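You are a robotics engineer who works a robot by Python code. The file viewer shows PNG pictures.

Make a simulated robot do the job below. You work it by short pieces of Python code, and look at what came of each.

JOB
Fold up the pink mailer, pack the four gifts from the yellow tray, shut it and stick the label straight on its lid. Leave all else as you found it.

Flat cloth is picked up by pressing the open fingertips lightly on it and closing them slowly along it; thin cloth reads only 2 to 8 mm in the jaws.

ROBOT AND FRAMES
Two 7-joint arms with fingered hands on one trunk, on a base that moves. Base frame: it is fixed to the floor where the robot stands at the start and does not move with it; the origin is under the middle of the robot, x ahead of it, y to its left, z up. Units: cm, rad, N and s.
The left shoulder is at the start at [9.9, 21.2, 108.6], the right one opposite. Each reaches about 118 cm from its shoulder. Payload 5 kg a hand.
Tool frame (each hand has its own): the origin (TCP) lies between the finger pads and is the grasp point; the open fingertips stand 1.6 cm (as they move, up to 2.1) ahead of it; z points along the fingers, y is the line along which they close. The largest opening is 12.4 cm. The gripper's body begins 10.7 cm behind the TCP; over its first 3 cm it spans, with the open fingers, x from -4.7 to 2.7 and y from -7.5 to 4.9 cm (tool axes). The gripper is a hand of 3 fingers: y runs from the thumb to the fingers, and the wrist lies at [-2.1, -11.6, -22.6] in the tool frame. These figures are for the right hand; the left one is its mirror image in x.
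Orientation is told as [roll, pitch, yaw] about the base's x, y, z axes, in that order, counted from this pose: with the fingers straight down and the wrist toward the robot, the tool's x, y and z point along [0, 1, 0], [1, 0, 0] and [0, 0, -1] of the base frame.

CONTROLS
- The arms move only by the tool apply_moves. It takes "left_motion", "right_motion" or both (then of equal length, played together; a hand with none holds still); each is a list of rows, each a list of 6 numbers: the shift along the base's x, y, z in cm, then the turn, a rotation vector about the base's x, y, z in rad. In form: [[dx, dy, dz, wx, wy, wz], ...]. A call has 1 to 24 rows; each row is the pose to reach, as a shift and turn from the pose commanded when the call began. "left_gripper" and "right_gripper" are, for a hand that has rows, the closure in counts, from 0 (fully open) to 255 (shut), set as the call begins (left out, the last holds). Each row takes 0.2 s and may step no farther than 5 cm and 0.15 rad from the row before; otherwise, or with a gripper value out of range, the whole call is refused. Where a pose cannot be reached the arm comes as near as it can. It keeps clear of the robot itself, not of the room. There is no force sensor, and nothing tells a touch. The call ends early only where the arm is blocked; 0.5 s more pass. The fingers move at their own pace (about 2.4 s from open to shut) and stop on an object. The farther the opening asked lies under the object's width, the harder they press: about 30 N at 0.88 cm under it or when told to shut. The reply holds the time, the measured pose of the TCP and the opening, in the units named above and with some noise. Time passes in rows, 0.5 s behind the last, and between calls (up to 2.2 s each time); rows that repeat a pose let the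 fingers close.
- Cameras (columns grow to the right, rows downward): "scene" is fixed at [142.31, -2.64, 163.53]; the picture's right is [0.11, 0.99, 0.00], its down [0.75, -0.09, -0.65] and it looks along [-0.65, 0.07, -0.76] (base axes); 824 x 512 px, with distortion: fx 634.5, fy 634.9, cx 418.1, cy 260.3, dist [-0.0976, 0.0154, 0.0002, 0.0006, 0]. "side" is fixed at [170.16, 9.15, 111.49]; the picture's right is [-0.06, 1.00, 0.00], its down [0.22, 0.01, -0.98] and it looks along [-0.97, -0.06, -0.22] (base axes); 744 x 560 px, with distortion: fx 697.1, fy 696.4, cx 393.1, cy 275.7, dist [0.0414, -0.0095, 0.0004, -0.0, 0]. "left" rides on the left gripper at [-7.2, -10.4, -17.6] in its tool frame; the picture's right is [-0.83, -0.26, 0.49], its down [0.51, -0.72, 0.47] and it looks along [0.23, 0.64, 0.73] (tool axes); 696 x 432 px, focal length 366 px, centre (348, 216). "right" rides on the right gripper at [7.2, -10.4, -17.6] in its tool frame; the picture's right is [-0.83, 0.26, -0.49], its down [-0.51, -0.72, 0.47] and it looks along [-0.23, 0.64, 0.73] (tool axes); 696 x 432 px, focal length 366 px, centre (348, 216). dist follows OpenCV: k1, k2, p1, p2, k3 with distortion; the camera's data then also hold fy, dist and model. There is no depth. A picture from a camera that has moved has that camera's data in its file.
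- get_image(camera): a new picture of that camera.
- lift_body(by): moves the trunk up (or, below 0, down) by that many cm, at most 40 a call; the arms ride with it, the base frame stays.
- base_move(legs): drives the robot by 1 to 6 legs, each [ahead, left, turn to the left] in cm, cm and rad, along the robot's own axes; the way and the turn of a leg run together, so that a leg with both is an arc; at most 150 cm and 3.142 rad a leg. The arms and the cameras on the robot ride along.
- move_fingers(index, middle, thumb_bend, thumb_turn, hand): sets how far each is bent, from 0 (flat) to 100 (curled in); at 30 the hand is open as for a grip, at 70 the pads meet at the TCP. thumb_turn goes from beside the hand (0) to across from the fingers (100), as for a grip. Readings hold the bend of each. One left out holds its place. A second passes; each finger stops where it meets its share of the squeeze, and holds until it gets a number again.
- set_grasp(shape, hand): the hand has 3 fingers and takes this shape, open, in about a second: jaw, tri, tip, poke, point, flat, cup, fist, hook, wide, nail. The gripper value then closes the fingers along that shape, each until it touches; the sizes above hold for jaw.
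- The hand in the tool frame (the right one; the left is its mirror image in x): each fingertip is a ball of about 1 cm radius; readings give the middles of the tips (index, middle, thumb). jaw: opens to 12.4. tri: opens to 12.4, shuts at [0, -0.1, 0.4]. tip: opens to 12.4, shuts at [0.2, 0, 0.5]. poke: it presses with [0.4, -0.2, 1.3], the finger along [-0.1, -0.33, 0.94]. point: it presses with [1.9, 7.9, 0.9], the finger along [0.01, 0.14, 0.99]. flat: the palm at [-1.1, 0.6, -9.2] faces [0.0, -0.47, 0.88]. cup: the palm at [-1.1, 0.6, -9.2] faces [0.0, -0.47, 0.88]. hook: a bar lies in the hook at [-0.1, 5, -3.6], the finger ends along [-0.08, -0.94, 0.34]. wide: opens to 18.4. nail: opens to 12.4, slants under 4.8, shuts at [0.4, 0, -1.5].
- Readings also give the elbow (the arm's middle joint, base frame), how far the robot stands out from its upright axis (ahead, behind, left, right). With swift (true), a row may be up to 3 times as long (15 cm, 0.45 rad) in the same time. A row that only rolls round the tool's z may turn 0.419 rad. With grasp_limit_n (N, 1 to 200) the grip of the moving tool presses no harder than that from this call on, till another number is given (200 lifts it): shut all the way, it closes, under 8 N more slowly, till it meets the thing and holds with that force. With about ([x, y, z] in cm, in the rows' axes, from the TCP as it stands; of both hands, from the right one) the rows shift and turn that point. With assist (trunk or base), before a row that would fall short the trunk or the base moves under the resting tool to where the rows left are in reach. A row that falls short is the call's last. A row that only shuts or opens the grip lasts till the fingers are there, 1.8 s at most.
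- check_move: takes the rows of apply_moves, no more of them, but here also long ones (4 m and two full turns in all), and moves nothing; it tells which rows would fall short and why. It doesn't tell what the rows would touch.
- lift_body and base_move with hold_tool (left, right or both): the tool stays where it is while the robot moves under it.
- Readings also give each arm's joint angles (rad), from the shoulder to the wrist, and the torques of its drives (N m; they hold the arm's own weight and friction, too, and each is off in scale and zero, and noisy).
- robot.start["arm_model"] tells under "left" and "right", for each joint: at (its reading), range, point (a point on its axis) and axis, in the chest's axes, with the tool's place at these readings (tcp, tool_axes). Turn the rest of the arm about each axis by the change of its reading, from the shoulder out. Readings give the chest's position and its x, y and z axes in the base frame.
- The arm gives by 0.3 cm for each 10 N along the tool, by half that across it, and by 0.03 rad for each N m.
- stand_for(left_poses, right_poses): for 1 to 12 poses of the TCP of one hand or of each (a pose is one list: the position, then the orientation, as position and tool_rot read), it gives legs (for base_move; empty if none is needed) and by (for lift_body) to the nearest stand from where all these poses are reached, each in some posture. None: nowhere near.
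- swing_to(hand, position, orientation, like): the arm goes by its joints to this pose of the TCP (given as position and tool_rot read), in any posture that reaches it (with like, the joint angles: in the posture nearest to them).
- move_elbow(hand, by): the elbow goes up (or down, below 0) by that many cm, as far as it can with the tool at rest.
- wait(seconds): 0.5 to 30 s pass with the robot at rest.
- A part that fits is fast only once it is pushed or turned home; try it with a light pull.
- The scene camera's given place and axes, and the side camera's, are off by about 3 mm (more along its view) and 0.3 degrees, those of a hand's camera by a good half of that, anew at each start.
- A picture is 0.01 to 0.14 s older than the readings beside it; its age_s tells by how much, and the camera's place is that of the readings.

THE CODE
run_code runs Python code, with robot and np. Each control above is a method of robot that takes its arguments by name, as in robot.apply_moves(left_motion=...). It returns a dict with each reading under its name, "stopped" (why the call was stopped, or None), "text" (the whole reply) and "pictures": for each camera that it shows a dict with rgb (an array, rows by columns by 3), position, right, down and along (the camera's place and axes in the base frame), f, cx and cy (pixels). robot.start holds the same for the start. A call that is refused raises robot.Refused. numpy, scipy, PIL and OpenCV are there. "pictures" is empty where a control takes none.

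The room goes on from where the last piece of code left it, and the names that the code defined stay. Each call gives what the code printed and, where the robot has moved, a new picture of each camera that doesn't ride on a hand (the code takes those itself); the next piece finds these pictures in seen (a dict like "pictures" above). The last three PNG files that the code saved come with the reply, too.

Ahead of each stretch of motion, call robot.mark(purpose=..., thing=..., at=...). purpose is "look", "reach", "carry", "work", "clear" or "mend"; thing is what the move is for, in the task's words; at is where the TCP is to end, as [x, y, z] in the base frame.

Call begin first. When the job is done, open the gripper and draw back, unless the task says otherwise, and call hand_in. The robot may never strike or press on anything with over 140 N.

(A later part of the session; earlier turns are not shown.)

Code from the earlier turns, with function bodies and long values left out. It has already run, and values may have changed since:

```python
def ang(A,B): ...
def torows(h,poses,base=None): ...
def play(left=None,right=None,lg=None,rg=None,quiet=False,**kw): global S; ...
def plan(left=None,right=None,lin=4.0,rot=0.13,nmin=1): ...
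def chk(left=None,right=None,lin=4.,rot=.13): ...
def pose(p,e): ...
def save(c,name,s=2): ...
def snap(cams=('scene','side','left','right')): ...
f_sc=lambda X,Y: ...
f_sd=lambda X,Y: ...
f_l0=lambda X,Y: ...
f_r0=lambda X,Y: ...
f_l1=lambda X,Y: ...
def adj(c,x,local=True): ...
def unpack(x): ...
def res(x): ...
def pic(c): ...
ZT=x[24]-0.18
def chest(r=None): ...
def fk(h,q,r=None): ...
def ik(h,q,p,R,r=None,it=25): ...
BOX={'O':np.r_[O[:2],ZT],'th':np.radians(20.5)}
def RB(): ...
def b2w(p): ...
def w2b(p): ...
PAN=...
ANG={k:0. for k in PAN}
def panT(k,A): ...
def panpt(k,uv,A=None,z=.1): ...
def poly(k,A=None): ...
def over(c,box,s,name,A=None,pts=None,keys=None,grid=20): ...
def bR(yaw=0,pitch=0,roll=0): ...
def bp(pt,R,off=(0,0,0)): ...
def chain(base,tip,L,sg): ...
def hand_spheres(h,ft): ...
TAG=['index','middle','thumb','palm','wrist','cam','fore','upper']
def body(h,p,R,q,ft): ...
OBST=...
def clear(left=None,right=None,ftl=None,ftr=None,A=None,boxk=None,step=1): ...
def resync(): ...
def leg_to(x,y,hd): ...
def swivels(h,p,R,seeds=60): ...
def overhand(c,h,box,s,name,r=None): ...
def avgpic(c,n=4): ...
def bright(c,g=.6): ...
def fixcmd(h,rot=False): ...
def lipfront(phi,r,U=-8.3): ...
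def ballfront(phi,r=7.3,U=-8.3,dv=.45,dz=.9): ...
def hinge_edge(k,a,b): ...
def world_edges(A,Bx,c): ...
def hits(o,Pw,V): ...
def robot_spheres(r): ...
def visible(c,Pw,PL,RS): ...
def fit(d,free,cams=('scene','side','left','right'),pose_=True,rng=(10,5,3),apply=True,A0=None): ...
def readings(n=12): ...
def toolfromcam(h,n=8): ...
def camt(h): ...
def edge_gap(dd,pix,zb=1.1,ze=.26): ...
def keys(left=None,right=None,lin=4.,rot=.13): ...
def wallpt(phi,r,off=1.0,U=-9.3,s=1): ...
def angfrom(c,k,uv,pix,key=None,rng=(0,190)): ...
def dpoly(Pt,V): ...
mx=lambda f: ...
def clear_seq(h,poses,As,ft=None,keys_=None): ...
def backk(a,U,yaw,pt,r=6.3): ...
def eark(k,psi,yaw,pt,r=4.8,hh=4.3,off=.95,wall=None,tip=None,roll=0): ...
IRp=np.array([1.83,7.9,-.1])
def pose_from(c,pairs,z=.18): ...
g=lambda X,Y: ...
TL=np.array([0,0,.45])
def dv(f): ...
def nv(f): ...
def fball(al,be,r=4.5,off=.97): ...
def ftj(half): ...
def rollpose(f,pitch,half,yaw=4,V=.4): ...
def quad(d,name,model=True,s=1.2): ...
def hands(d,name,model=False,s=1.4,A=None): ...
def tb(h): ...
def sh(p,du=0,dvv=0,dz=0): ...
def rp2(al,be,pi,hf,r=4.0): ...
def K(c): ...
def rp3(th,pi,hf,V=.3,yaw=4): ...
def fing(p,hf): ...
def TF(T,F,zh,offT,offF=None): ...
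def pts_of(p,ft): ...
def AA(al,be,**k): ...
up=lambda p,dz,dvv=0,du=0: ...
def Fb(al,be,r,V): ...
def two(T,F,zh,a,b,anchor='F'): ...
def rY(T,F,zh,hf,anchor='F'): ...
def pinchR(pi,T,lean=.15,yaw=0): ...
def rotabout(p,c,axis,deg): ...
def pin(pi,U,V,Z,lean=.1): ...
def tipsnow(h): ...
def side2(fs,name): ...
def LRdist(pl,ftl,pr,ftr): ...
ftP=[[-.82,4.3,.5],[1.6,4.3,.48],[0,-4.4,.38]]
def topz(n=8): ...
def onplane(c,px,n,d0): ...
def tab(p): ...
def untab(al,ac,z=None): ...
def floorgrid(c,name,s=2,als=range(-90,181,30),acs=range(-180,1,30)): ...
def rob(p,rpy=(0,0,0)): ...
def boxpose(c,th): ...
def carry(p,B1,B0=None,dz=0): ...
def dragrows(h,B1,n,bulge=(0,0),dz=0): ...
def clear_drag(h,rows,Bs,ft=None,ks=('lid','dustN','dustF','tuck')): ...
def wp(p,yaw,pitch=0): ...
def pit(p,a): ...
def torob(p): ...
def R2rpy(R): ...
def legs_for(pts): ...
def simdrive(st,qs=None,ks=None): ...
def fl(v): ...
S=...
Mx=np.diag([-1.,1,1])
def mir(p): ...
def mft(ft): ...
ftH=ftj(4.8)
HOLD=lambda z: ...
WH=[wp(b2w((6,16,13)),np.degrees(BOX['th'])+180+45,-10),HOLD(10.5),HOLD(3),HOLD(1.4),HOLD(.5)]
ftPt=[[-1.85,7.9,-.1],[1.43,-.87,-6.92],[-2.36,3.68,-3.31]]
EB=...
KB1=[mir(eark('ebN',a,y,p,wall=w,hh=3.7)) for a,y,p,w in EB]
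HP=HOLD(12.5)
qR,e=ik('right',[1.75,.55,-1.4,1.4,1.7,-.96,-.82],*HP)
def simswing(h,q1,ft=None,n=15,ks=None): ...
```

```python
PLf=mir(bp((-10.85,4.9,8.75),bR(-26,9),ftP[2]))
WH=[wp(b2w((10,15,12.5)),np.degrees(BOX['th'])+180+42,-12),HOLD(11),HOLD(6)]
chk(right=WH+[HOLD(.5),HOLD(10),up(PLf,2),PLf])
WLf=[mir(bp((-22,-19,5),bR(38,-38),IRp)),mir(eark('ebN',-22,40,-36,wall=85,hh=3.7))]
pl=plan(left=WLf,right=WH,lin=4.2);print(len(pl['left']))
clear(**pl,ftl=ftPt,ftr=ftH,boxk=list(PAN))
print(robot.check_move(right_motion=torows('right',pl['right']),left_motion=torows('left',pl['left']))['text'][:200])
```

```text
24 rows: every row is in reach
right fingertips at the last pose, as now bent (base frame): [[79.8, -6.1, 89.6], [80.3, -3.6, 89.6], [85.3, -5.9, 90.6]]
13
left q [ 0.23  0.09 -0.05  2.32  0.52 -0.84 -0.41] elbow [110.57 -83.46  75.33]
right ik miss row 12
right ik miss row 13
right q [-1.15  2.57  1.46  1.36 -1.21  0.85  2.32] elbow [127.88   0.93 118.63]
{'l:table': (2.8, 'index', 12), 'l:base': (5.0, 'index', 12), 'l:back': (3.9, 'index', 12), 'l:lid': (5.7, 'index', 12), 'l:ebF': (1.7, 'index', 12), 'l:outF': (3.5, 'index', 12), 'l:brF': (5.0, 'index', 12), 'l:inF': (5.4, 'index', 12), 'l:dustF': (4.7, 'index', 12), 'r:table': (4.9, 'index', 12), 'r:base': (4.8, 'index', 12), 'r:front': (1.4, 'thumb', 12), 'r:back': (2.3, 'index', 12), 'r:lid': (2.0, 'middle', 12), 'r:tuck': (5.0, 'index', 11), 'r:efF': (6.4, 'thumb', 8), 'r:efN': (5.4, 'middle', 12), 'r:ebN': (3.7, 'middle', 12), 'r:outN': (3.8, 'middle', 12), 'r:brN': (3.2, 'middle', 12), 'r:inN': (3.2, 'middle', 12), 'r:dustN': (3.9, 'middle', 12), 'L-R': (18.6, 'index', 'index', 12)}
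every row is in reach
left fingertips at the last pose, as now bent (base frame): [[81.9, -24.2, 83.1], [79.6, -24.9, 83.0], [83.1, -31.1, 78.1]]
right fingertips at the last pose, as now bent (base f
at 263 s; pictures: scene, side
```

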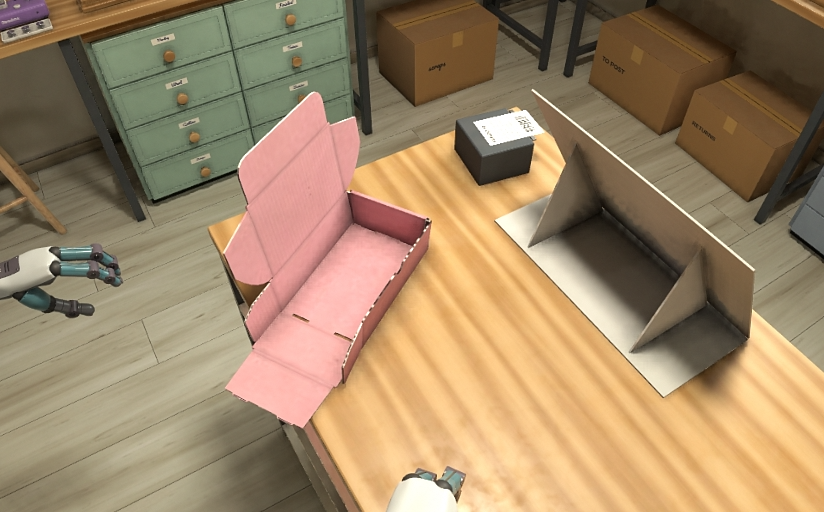

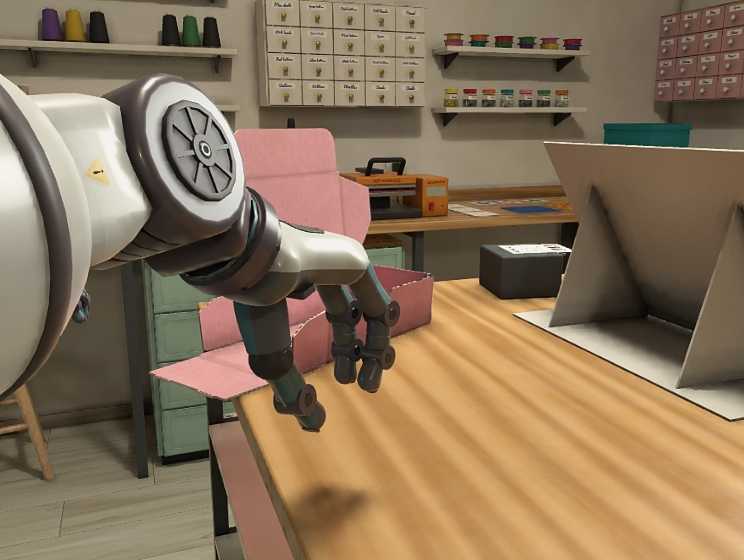

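```python
robot.mark(purpose='reach',thing='far back ear and base of the pink mailer',at=fl(WLf[-1][0]))
S=robot.set_grasp(shape='point',hand='left');print(S['left_fingertips'])
pl=plan(left=WLf,right=WH[:2],lin=4.2)
play(**pl,rg=100)
print(S['right_joint angles'],S['left_joint angles'],tb('right'),tb('left'),S['left_fingertips'])
d=snap();fit(d,['front','back','lid','inF','efF','ebF'])
hands(d,'h.png',True)
```

```text
[[-1.84, 8.34, -0.27], [1.44, -1.08, -6.4], [-2.35, 3.9, -3.34]]
left [ 82.   -27.99  80.82] [ 0.   -0.63  1.86] err [-0.17  0.1  -0.11] 0.004 w 0.02 [28.0, 100.0, 100.0, 87.0] elb [104.86, -87.07, 76.09]
right [72.99 -1.85 93.45] [-0.08 -0.01 -2.54] err [-0.06  0.13 -0.1 ] 0.005 w 7.18 [46.0, 46.0, 48.0, 100.0] elb [122.29, -6.29, 100.49]
[1.506, 0.347, -0.71, 1.365, 1.267, -1.464, -0.768] [0.25, 0.236, -0.133, 2.316, 0.438, -0.77, -0.215] [[-4.07 -3.79 10.83]
 [-6.35 -2.87 11.05]
 [-1.28  5.26 11.02]] [[ 15.33 -10.38   3.26]
 [ 21.67 -20.04   3.77]
 [ 19.51 -13.39   3.52]] [[-1.91, 7.75, 0.0], [1.44, -0.91, -6.89], [-2.28, 3.74, -3.22]]
fit n 805 med 0.51 shift [-0.08 -0.01] dth -0.07 {'front': (np.float64(85.0), np.float64(0.4)), 'back': (np.float64(85.3), np.float64(0.2)), 'lid': (np.float64(-1.7), np.float64(0.3)), 'inF': (np.float64(0.0), np.float64(0.2)), 'efF': (np.float64(-6.2), np.float64(0.6)), 'ebF': (np.float64(-3.9), np.float64(0.3))}
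at 269 s; pictures: scene, side, h.png
```

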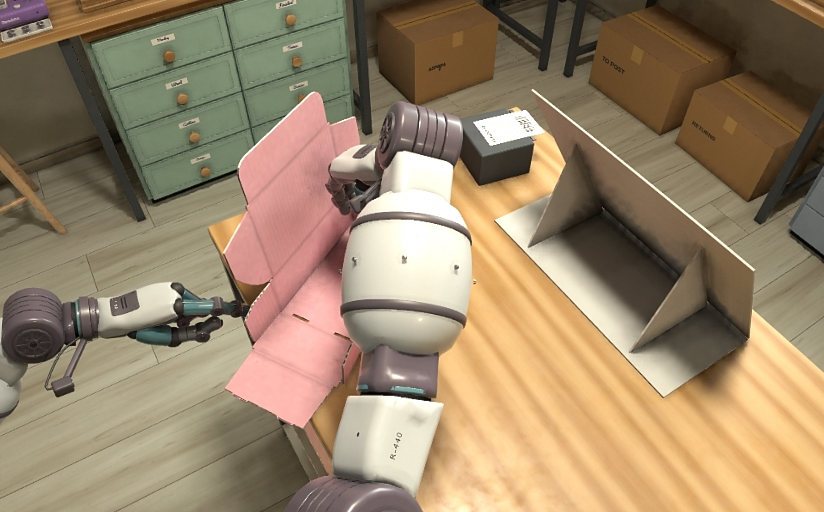

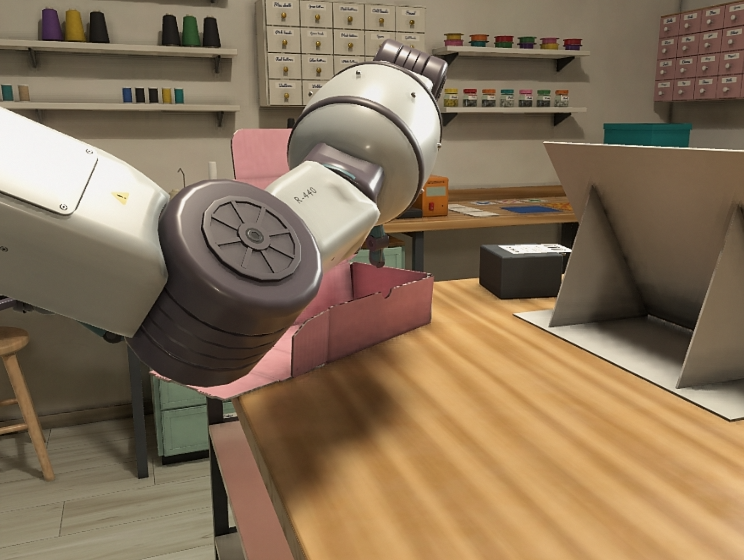

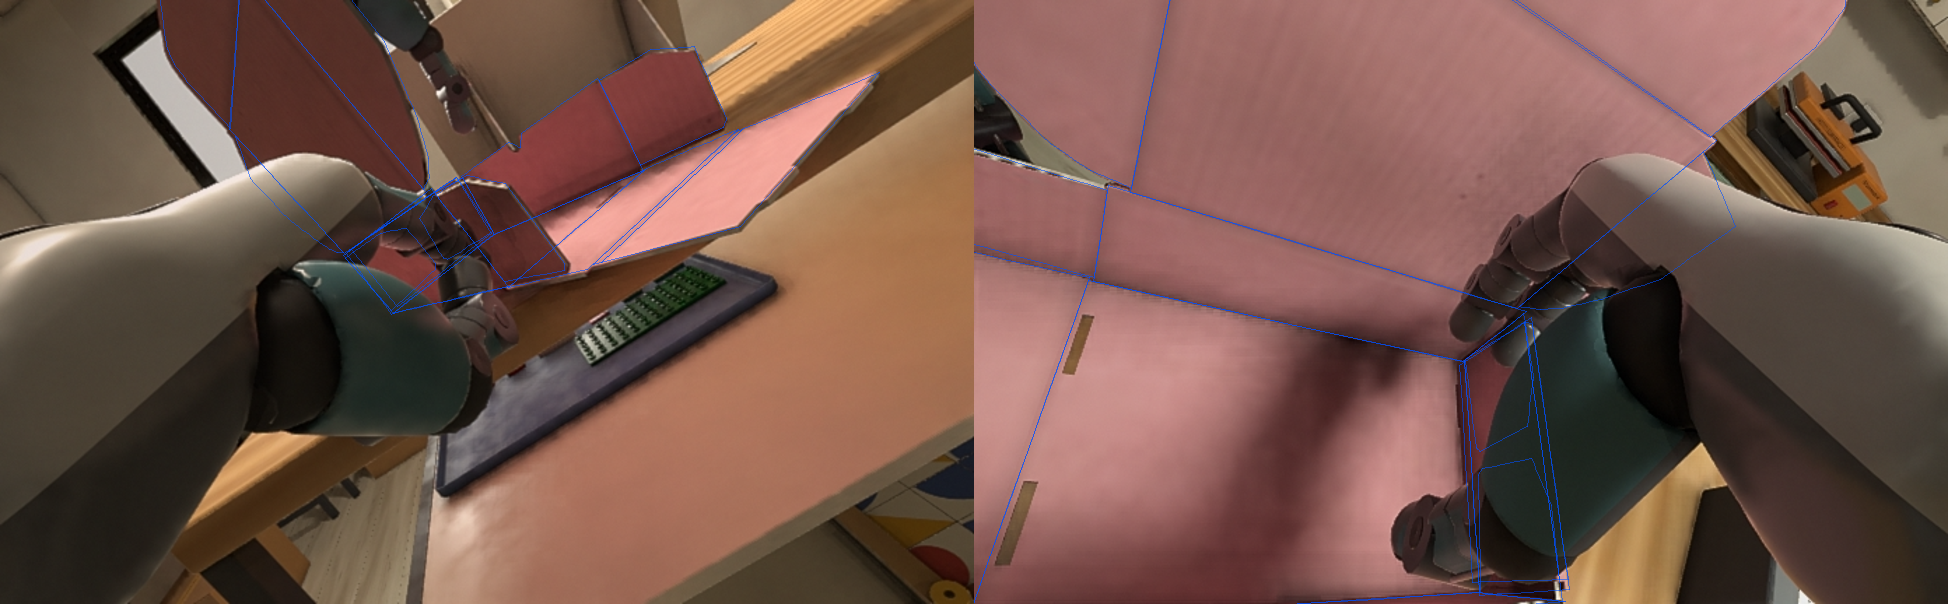

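```python
KH=keys(right=[HOLD(3),HOLD(1.4),HOLD(.45)],lin=3.5)
clear(**KH,boxk=['front','back','lid','inN'])
q=np.array(S['right_joint angles'])
for p in KH['right']: q,e=ik('right',q,*p)
b=body('right',*KH['right'][-1],q,hand_spheres('right',S['right_fingertips']));print([(TAG[int(x[4])],round(x[2]-x[3]-ZT,1),tab(x).round(0).tolist()) for x in b if TAG[int(x[4])] in('upper','fore','elbow')])
```

```text
right q [ 1.4   0.34 -0.74  1.31  1.22 -1.35 -0.87] elbow [123.77  -8.49  95.9 ]
{'r:table': (-0.6, 'index', 4), 'r:front': (0.8, 'thumb', 4), 'r:back': (1.5, 'middle', 4), 'r:lid': (1.7, 'middle', 2), 'r:inN': (3.1, 'middle', 4), 'L-R': (17.8, 'index', 'index', 4)}
[('fore', np.float64(6.6), [66.0, -6.0]), ('fore', np.float64(7.7), [63.0, -3.0]), ('fore', np.float64(8.8), [59.0, 0.0]), ('fore', np.float64(9.9), [56.0, 3.0]), ('fore', np.float64(10.9), [52.0, 7.0]), ('fore', np.float64(12.0), [49.0, 10.0]), ('fore', np.float64(13.1), [45.0, 13.0]), ('fore', np.float64(16.4), [41.0, 17.0]), ('fore', np.float64(17.5), [38.0, 20.0]), ('upper', np.float64(33.6), [65.0, -47.0]), ('upper', np.float64(29.9), [65.0, -41.0]), ('upper', np.float64(26.1), [65.0, -35.0]), ('upper', np.float64(22.3), [66.0, -29.0]), ('upper', np.float64(18.6), [66.0, -24.0]), ('upper', np.float64(14.8), [66.0, -18.0]), ('upper', np.float64(11.1), [66.0, -12.0]), ('upper', np.float64(7.3), [66.0, -6.0])]
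at 269 s; pictures: none, as the robot has not moved
```

```python
fixcmd('left',True)
KH=keys(right=[HOLD(3),HOLD(1.4),HOLD(.45)],lin=3.5)
play(**KH);print(tb('right'))
IRp=np.array([1.9,7.8,0.]);ftPt=[list(t) for t in S['left_fingertips']]
KB1=[mir(eark('ebN',a,y,p,wall=w,hh=3.8)) for a,y,p,w in EB[1:]]
pl=keys(left=KB1,lin=3);clear(**pl,boxk=['dustF','lid','outF'])
robot.mark(purpose='work',thing='far back ear of the pink mailer',at=fl(KB1[-1][0]))
play(**pl)
print(tb('left'),tb('right'),S['left_joint angles'])
d=snap();fit(d,['back','lid','ebF'],rng=(12,6,3),A0={**ANG,'ebF':152})
hands(d,'h.png',True)
```

```text
right [72.8  -1.99 83.96] [-0.09 -0.01 -2.55] err [-0.17 -0.05  0.96] 0.003 w 7.21 [46.0, 46.0, 48.0, 100.0] elb [123.69, -8.59, 96.07]
[[-4.04 -3.92  1.48]
 [-6.35 -3.08  1.56]
 [-1.3   5.26  1.55]]
left q [ 0.42 -0.39 -0.43  2.   -1.2  -1.14  0.72] elbow [122.31 -61.04  78.42]
{'l:table': (2.9, 'index', 1), 'l:dustF': (0.9, 'middle', 10), 'l:lid': (2.3, 'index', 10), 'l:outF': (2.8, 'index', 0), 'L-R': (5.2, 'cam', 'fore', 10)}
left [ 84.02 -16.25  82.57] [-0.01 -0.53  2.83] err [0.02 0.13 0.26] 0.011 w 11.87 [28.0, 100.0, 100.0, 87.0] elb [97.37, -64.33, 76.13]
[[ 7.2  -4.91  4.4 ]
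 [18.68 -5.24  5.95]
 [12.03 -3.23  5.16]] [[-4.18 -3.92  1.33]
 [-6.37 -3.05  1.61]
 [-1.32  5.31  1.58]] [0.744, 0.073, -0.799, 2.004, -0.895, -1.66, 1.028]
fit n 709 med 0.59 shift [ 0.01 -0.02] dth 0.23 {'back': (np.float64(86.0), np.float64(0.2)), 'lid': (np.float64(-2.5), np.float64(0.3)), 'ebF': (np.float64(159.5), np.float64(0.4))}
at 276 s; pictures: scene, side, h.png
```

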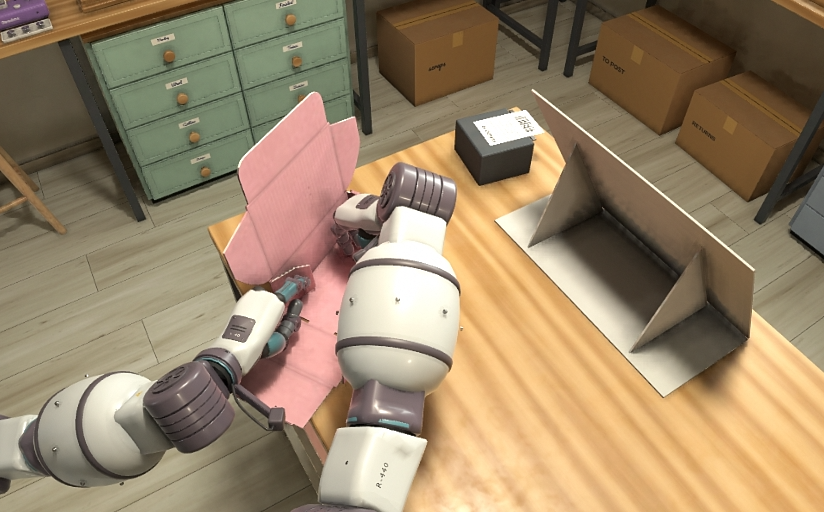

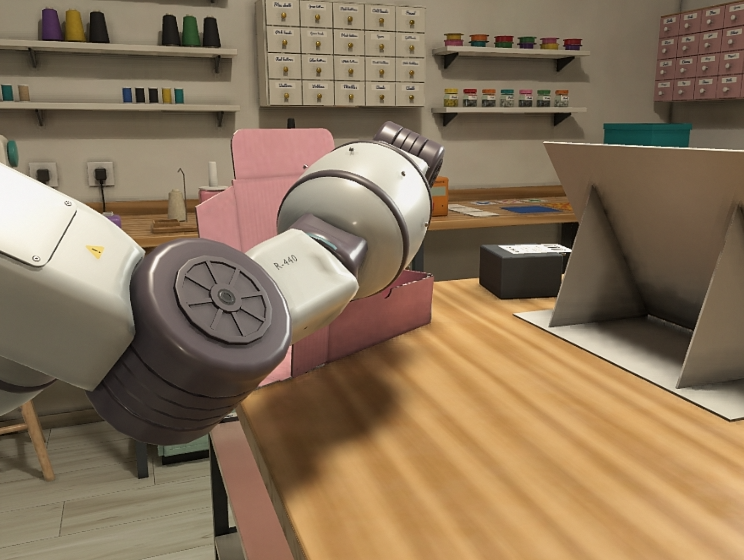

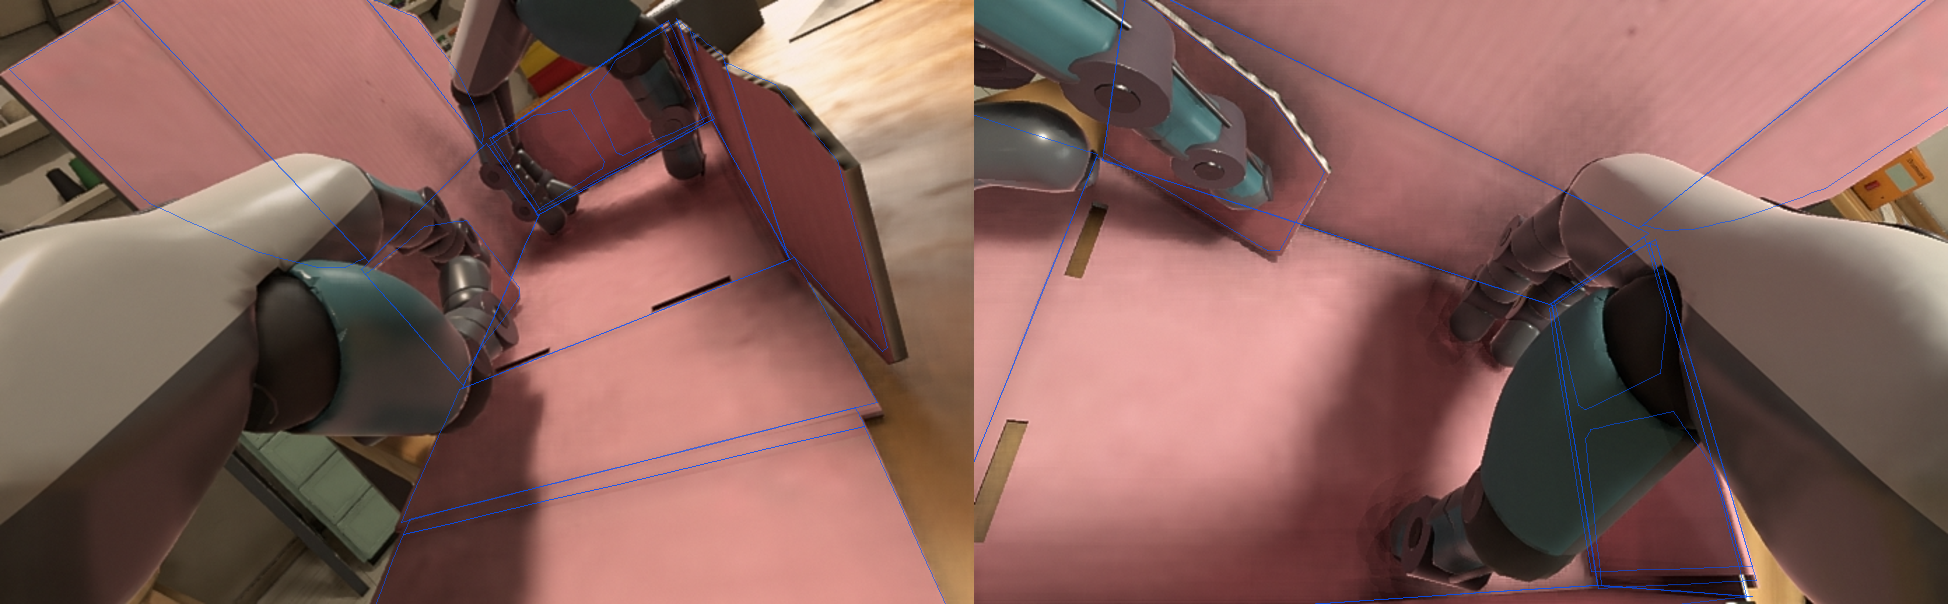

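```python
ANG.update(ebF=82)
KB=[mir(eark('ebN',a,y,p,wall=85,hh=3.8)) for a,y,p in[(135,-10,-30),(108,-3,-31),(82,2,-32),(60,4,-33)]]
KB+=[mir(bp(t,bR(y,p),IRp)) for t,y,p in(((-19.5,1.5,7.2),2,-33),((-19.5,7.5,9.2),-2,-34),((-17.5,10.6,7.2),-4,-35))]+[mir(eark('efN',-26,-4,-36,wall=85,hh=3.9))]
EF=[(-6,-4,-36,85),(16,-4,-36,88),(38,-3,-36,89),(60,-2,-35,89),(80,0,-34,88),(98,3,-33,86),(114,6,-32,85),(128,9,-31,85),(140,12,-30,85),(151,14,-30,85),(159,16,-30,85)]
K2=[mir(eark('efN',a,y,p,wall=w,hh=3.7)) for a,y,p,w in EF]
clear_seq('left',KB+K2,[dict(ebF=a) for a in(135,108,82,82,82,82,82,82)]+[dict(efF=min(a,157),front=w) for a,y,p,w in EF],ftPt)
pl=keys(left=KB+K2);clear(**pl);chk(left=KB+K2)
```

```text
{'ebF': 135} [ 0.7  0.1 -0.8  2.1 -0.8 -1.6  1. ]  {'ebF': '-0.0 index14'}
{'ebF': 108} [ 0.7  0.2 -0.8  2.1 -0.8 -1.5  1. ]  {'ebF': '-0.0 index14'}
{'ebF': 82} [ 0.7  0.2 -0.9  2.2 -0.8 -1.5  1. ]  {'ebF': '0.0 index14'}
{'ebF': 82} [ 0.6  0.3 -0.9  2.2 -0.8 -1.5  1. ]  {}
{'ebF': 82} [ 0.6  0.1 -1.   2.2 -0.9 -1.6  0.9]  {}
{'ebF': 82} [ 0.7 -0.  -1.   2.1 -1.  -1.7  0.9]  {}
{'ebF': 82} [ 0.7 -0.1 -1.   1.9 -1.  -1.6  1. ]  {'efF': '1.3 index14'}
{'ebF': 82} [ 0.7 -0.1 -1.   1.9 -1.  -1.6  1.1]  {'efF': '1.0 index7'}
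{'efF': -6, 'front': 85} [ 0.7 -0.  -1.   1.9 -1.  -1.6  1.1]  {'efF': '-0.5 index8'}
{'efF': 16, 'front': 88} [ 0.7  0.  -1.   1.9 -1.  -1.6  1.1]  {'efF': '-0.0 index14'}
{'efF': 38, 'front': 89} [ 0.7  0.1 -1.   2.  -1.  -1.6  1.1]  {'efF': '-0.0 index14'}
{'efF': 60, 'front': 89} [ 0.7  0.1 -1.   2.  -1.  -1.5  1. ]  {'efF': '0.0 index14'}
{'efF': 80, 'front': 88} [ 0.7  0.1 -0.9  2.1 -0.9 -1.5  1. ]  {'efF': '0.0 index14'}
{'efF': 98, 'front': 86} [ 0.7  0.1 -0.9  2.1 -0.8 -1.5  1. ]  {'efF': '0.0 index14'}
{'efF': 114, 'front': 85} [ 0.7  0.2 -0.9  2.1 -0.7 -1.4  0.9]  {'efF': '-0.0 index14'}
{'efF': 128, 'front': 85} [ 0.8  0.2 -0.9  2.1 -0.6 -1.4  0.9]  {'efF': '-0.0 index14', 'ebF': '1.1 middle19'}
{'efF': 140, 'front': 85} [ 0.8  0.2 -0.8  2.1 -0.5 -1.4  0.9]  {'efF': '-0.0 index14', 'ebF': '-0.0 middle19'}
{'efF': 151, 'front': 85} [ 0.8  0.2 -0.8  2.1 -0.5 -1.3  0.9]  {'efF': '-0.0 index14', 'ebF': '-0.5 middle19'}
{'efF': 157, 'front': 85} [ 0.8  0.2 -0.8  2.1 -0.5 -1.3  0.9]  {'efF': '-0.2 index14', 'ebF': '-0.2 middle21'}
left q [ 0.81  0.24 -0.83  2.06 -0.47 -1.29  0.86] elbow [ 89.77 -67.5   78.18]
{'l:table': (1.7, 'middle', 12), 'L-R': (-2.9, 'cam', 'fore', 10)}
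14 rows: left hand would fall short: row 8, 9 (row 8: the arm would meet the other arm; short by 3.8 cm and 0.035 rad; another posture of the arm reaches the last pose; with assist the robot looks for a place from which the rows are in reach)
left fingertips at the last pose, as now bent (base frame): [[84.0, -4.0, 86.3], [88.6, -14.5, 87.9], [87.6, -7.7, 87.0]]
at 276 s; pictures: scene, side
```

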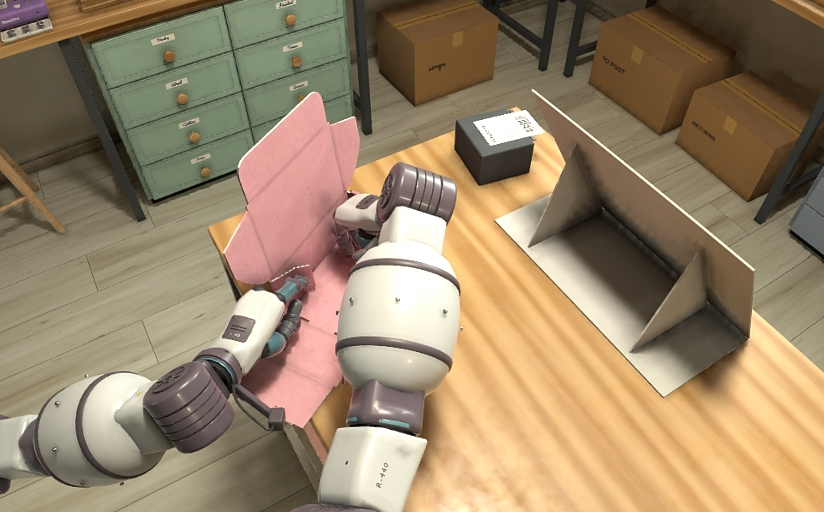

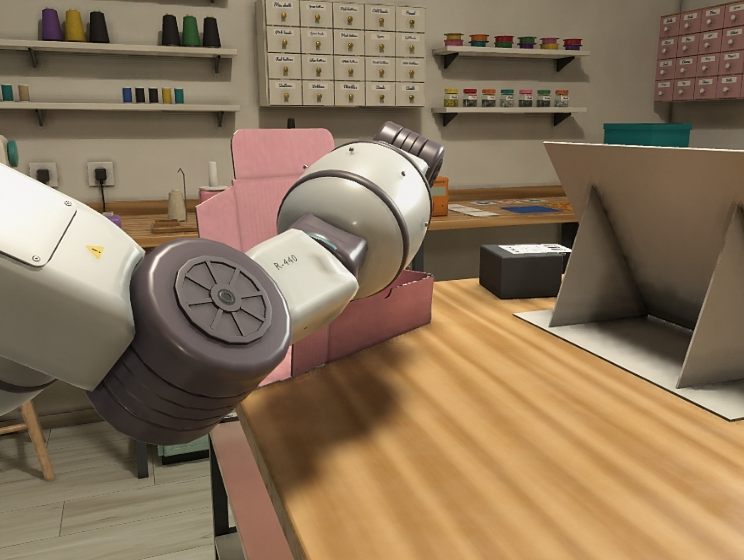

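```python
robot.mark(purpose='reach',thing='far front ear of the pink mailer',at=fl(KB[-1][0]))
S=robot.move_elbow(hand='right',by=23);print(S['stopped'],S['right_elbow'],S['right_joint angles'],tb('right'))
EF=[(-6,-4,-36,85),(16,-4,-36,88),(38,-3,-36,89),(60,-2,-35,89),(80,0,-34,88),(98,2,-33,86),(114,4,-32,85),(128,5,-31,85),(140,6,-30,85),(151,7,-30,85),(159,8,-30,85)]
K2=[mir(eark('efN',a,y,p,wall=w,hh=3.7)) for a,y,p,w in EF]
clear_seq('left',K2[-3:],[dict(efF=min(a,157),front=w) for a,y,p,w in EF[-3:]],ftPt)
p1=keys(left=KB);clear(**keys(left=KB+K2))
tx=robot.check_move(left_motion=torows('left',(KB+K2)[:24]))['text'];print(tx[:200])
if tx.startswith('every row'):
    play(**p1)
    d=snap();fit(d,['back','lid','ebF','efF','front'],rng=(12,6,3));hands(d,'h.png',True)
```

```text
None [124.37, 0.02, 119.37] [2.028, 0.497, -1.861, 1.307, 2.084, -0.724, -0.916] [[-4.29 -4.05  1.29]
 [-6.38 -2.86  1.6 ]
 [-1.27  5.3   1.45]]
{'efF': 140, 'front': 85} [ 0.8  0.1 -0.8  2.  -0.7 -1.4  0.9]  {'efF': '-0.0 index14', 'ebF': '0.6 middle19'}
{'efF': 151, 'front': 85} [ 0.8  0.1 -0.8  2.  -0.6 -1.4  0.9]  {'efF': '-0.0 index14', 'ebF': '0.4 middle19'}
{'efF': 157, 'front': 85} [ 0.8  0.2 -0.8  2.  -0.6 -1.4  0.9]  {'efF': '-0.2 index14', 'ebF': '0.6 middle19'}
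left q [ 0.8   0.15 -0.84  2.01 -0.61 -1.39  0.91] elbow [ 93.27 -64.89  77.47]
{'l:table': (1.7, 'middle', 12), 'L-R': (5.4, 'index', 'thumb', 23)}
every row is in reach
left fingertips at the last pose, as now bent (base frame): [[84.0, -4.0, 86.4], [90.0, -13.8, 87.9], [88.1, -7.1, 87.0]]
left [98.37 -8.56 81.3 ] [-0.   -0.62  2.63] err [ 0.21 -0.02  0.06] 0.006 w 0.0 [28.0, 100.0, 100.0, 87.0] elb [98.56, -58.97, 77.42]
fit n 745 med 0.48 shift [-0.06  0.06] dth -0.56 {'back': (np.float64(85.5), np.float64(0.2)), 'lid': (np.float64(-2.4), np.float64(0.2)), 'ebF': (np.float64(87.8), np.float64(0.1)), 'efF': (np.float64(-10.7), np.float64(0.7)), 'front': (np.float64(86.0), np.float64(0.3))}
at 282 s; pictures: scene, side, h.png
```

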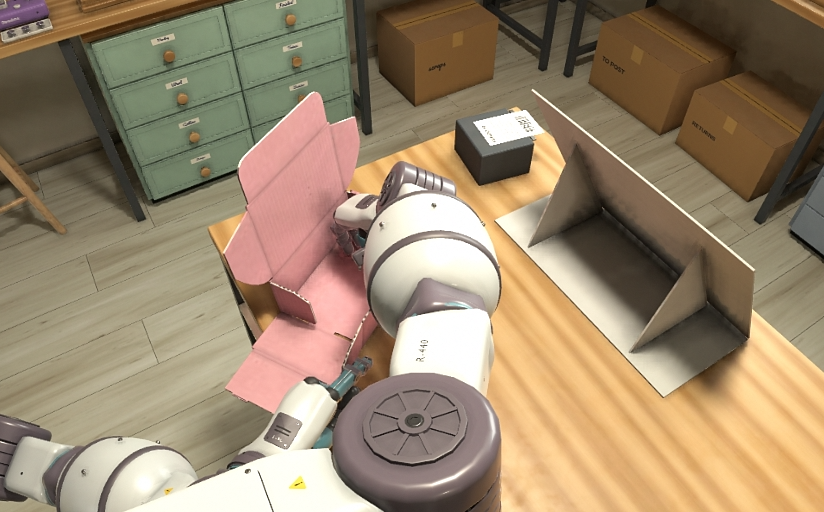

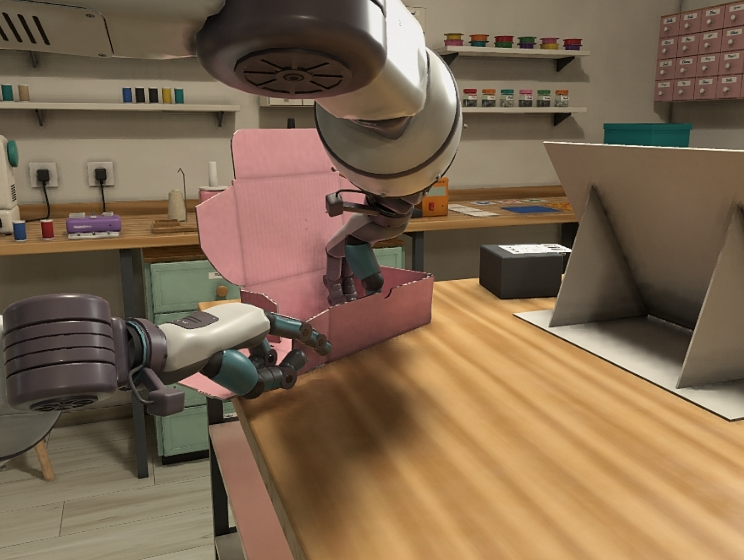

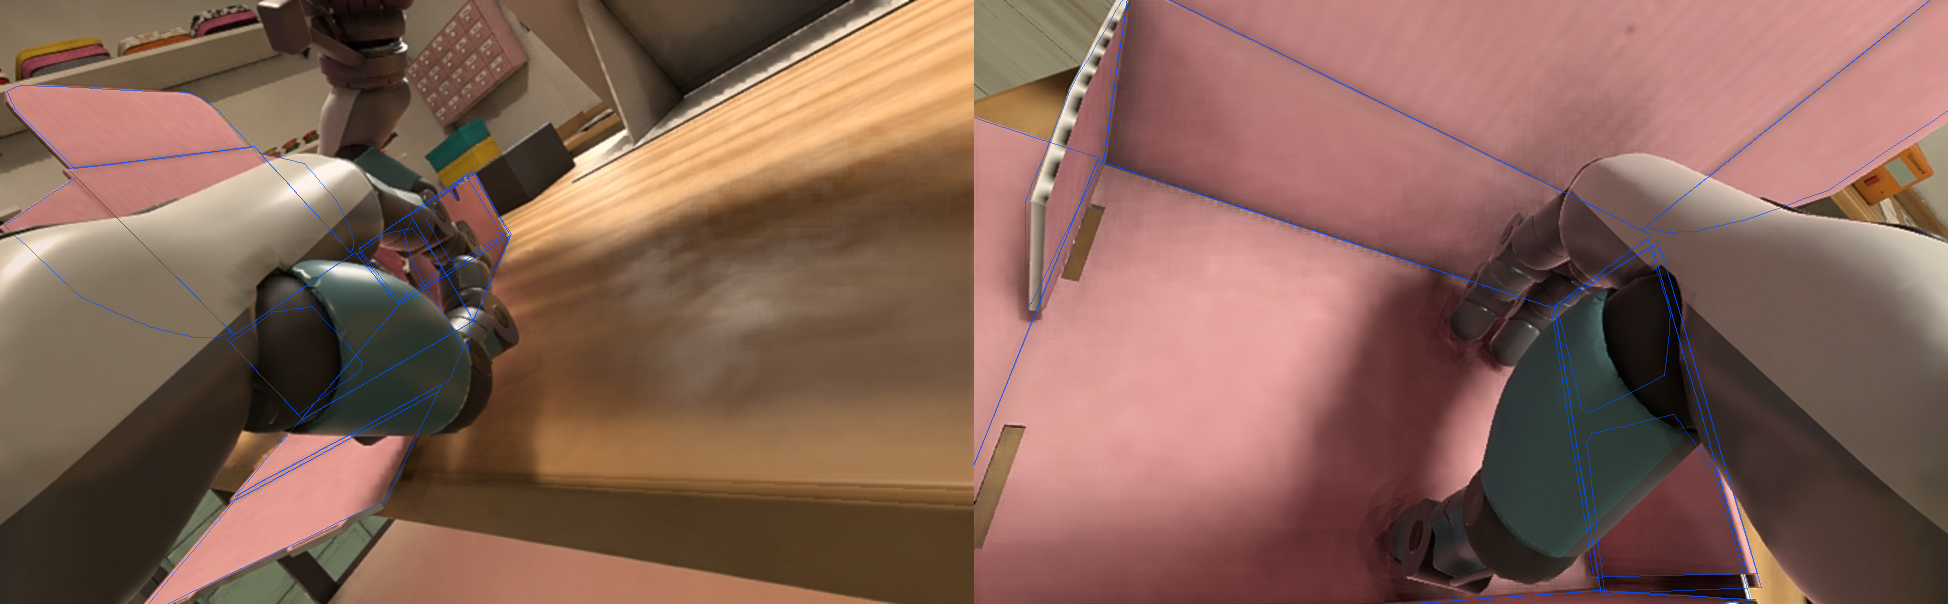

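```python
EF[-1]=(158,8,-30,85)
K2=[mir(eark('efN',a,y,p,wall=w,hh=3.7)) for a,y,p,w in EF]
robot.mark(purpose='work',thing='far front ear of the pink mailer',at=fl(K2[-1][0]))
play(**keys(left=K2,lin=3));print(tb('left'))
d=snap();fit(d,['front','efF','ebF'],rng=(14,6,3),A0={**ANG,'efF':155})
hands(d,'h.png',True)
# plan the way to the roll start
Pf=[mir(rollpose(fball(al,be,r_),pi,3.8,yaw=6,V=-1.2)) for al,be,pi,r_ in[(0,0,-80,5.2),(20,8,-80,5.2),(40,16,-80,5.1),(60,25,-77,5.0),(78,34,-70,4.9)]]
for p in Pf: print(pts_of(p,mft(ftj(3.8))).tolist())
clear_seq('left',Pf,[dict(outF=a,brF=b/2,inF=b/2,efF=86) for a,b in((0,0),(20,8),(40,16),(60,25),(78,34))],mft(ftj(3.8)))
```

```text
left [87.79 -9.87 82.34] [-0.01 -0.53  2.41] err [0.24 0.15 0.12] 0.007 w 11.92 [28.0, 100.0, 100.0, 87.0] elb [88.42, -64.58, 79.25]
[[ 7.41  5.27  4.23]
 [17.79  0.42  5.73]
 [12.52  4.94  4.92]]
fit n 777 med 0.51 shift [-0.02  0.  ] dth 0.00 {'front': (np.float64(85.3), np.float64(0.2)), 'efF': (np.float64(156.4), np.float64(0.2)), 'ebF': (np.float64(90.1), np.float64(0.1))}
[[24.98, -0.01, -0.88], [24.74, -2.45, -0.88], [26.32, -1.0, -8.34]]
[[24.32, -0.01, 4.48], [24.08, -2.45, 4.49], [25.66, -1.0, -2.98]]
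[[21.48, -0.01, 9.04], [21.24, -2.45, 9.05], [22.82, -1.0, 1.58]]
[[17.01, -0.01, 12.05], [16.77, -2.45, 12.06], [18.74, -1.04, 4.68]]
[[12.25, -0.01, 12.93], [12.01, -2.45, 12.94], [14.85, -1.14, 5.83]]
{'outF': 0, 'brF': 0.0, 'inF': 0.0, 'efF': 86} [ 0.7  0.3 -1.3  1.8 -1.8 -1.4  1.7]  {'inF': '-1.0 index11'}
{'outF': 20, 'brF': 4.0, 'inF': 4.0, 'efF': 86} [ 0.7  0.3 -1.3  1.9 -1.7 -1.4  1.6]  {'inF': '-1.0 middle24'}
{'outF': 40, 'brF': 8.0, 'inF': 8.0, 'efF': 86} [ 0.7  0.4 -1.2  2.  -1.7 -1.4  1.5]  {'inF': '-0.2 middle24'}
{'outF': 60, 'brF': 12.5, 'inF': 12.5, 'efF': 86} [ 0.8  0.4 -1.1  2.  -1.5 -1.3  1.5]  {'inF': '-0.1 middle29'}
{'outF': 78, 'brF': 17.0, 'inF': 17.0, 'efF': 86} [ 0.8  0.3 -1.1  2.  -1.3 -1.2  1.4]  {'outF': '1.0 thumb44', 'brF': '1.4 thumb44', 'inF': '-0.1 middle29'}
at 284 s; pictures: scene, side, h.png
```

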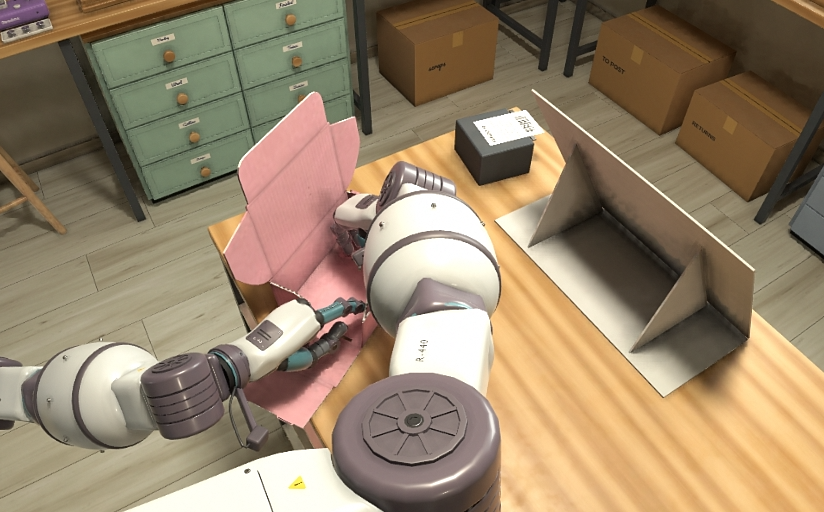

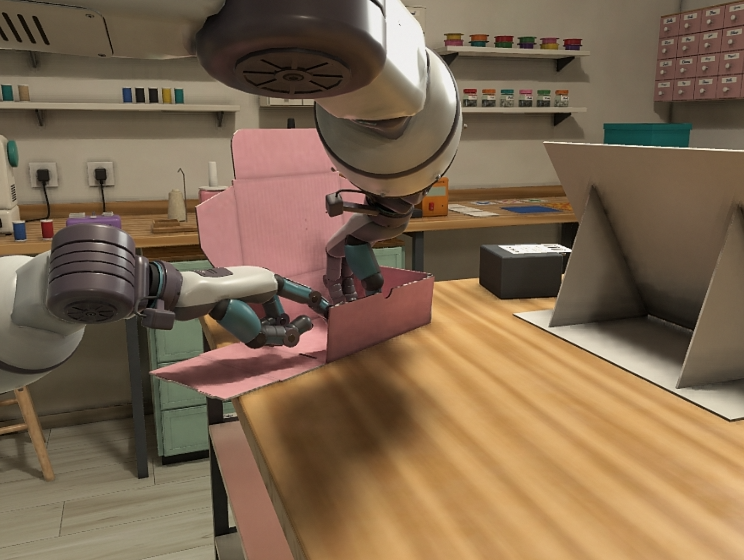

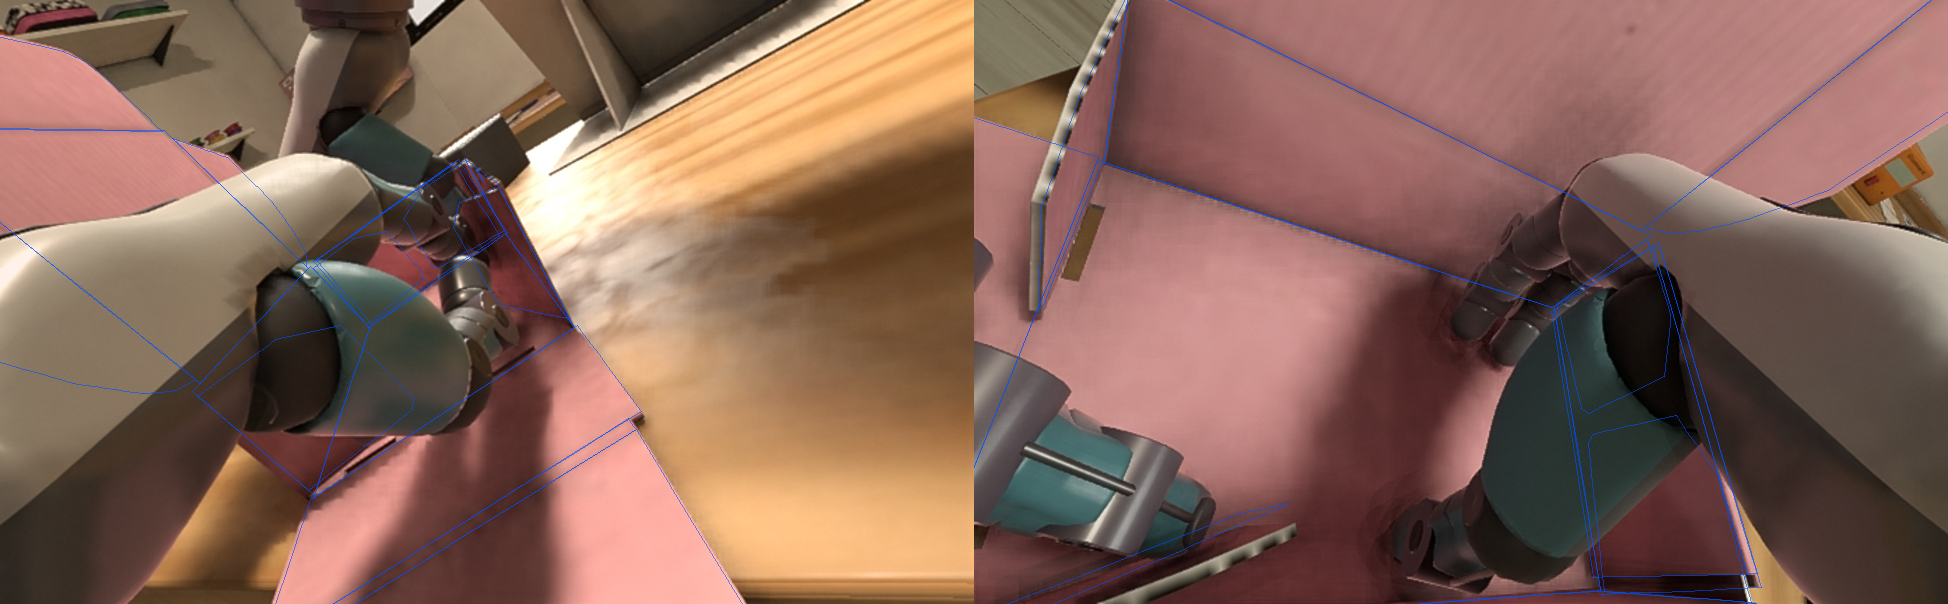

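```python
KO=[mir(eark('efN',a,y,p,wall=85,hh=3.8)) for a,y,p in[(132,6,-31),(105,5,-32),(80,4,-33)]]+[mir(bp((-19,1.5,4.8),bR(5,-40),IRp)),mir(bp((-30.5,-.5,4.2),bR(6,-58),IRp))]
pl=plan(left=KO,lin=4);clear(**pl,boxk=['ebF','inF','outF','dustF'])
robot.mark(purpose='reach',thing='far side flap of the pink mailer',at=fl(up(Pf[0],-3.1)[0]))
play(**pl)
d=snap();fit(d,['front','efF','ebF','inF'],rng=(14,6,3),A0={**ANG,'efF':88})
hands(d,'h.png',True)
WU=[mir(rollpose((-30.3,-2.6),-76,4.2,yaw=6,V=-1.2)),mir(rollpose((-25.0,-4.0),-80,3.8,yaw=6,V=-1.2))]
for ft in(mft(ftj(7.1)),mft(ftj(3.8))): clear(**plan(left=WU,lin=3),ftl=ft,boxk=['inF'])
```

```text
left q [ 0.6   0.36 -1.34  2.1  -1.46 -1.51  1.38] elbow [ 93.58 -79.03  76.59]
{'l:table': (2.9, 'thumb', 1), 'l:ebF': (2.6, 'index', 0), 'l:inF': (2.2, 'middle', 2), 'l:outF': (2.9, 'middle', 0), 'l:dustF': (6.3, 'palm', 0), 'L-R': (8.8, 'index', 'thumb', 0)}
left [101.86 -25.5   79.63] [-0.01 -1.02  2.45] err [-0.01  0.3  -0.05] 0.009 w 11.92 [28.0, 100.0, 100.0, 87.0] elb [92.96, -78.58, 76.48]
fit n 854 med 0.51 shift [-0.   -0.02] dth 0.04 {'front': (np.float64(84.5), np.float64(0.3)), 'efF': (np.float64(88.8), np.float64(0.2)), 'ebF': (np.float64(90.1), np.float64(0.1)), 'inF': (np.float64(-0.2), np.float64(0.3))}
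left q [ 0.75  0.33 -1.38  1.68 -1.74 -1.55  1.77] elbow [ 90.34 -73.29  77.54]
{'l:table': (2.6, 'index', 4), 'l:inF': (-1.0, 'middle', 4), 'L-R': (23.0, 'index', 'cam', 4)}
left q [ 0.75  0.33 -1.38  1.68 -1.74 -1.55  1.77] elbow [ 90.34 -73.29  77.54]
{'l:table': (3.3, 'index', 4), 'l:inF': (0.5, 'middle', 4), 'L-R': (25.1, 'index', 'thumb', 4)}
at 286 s; pictures: scene, side, h.png
```

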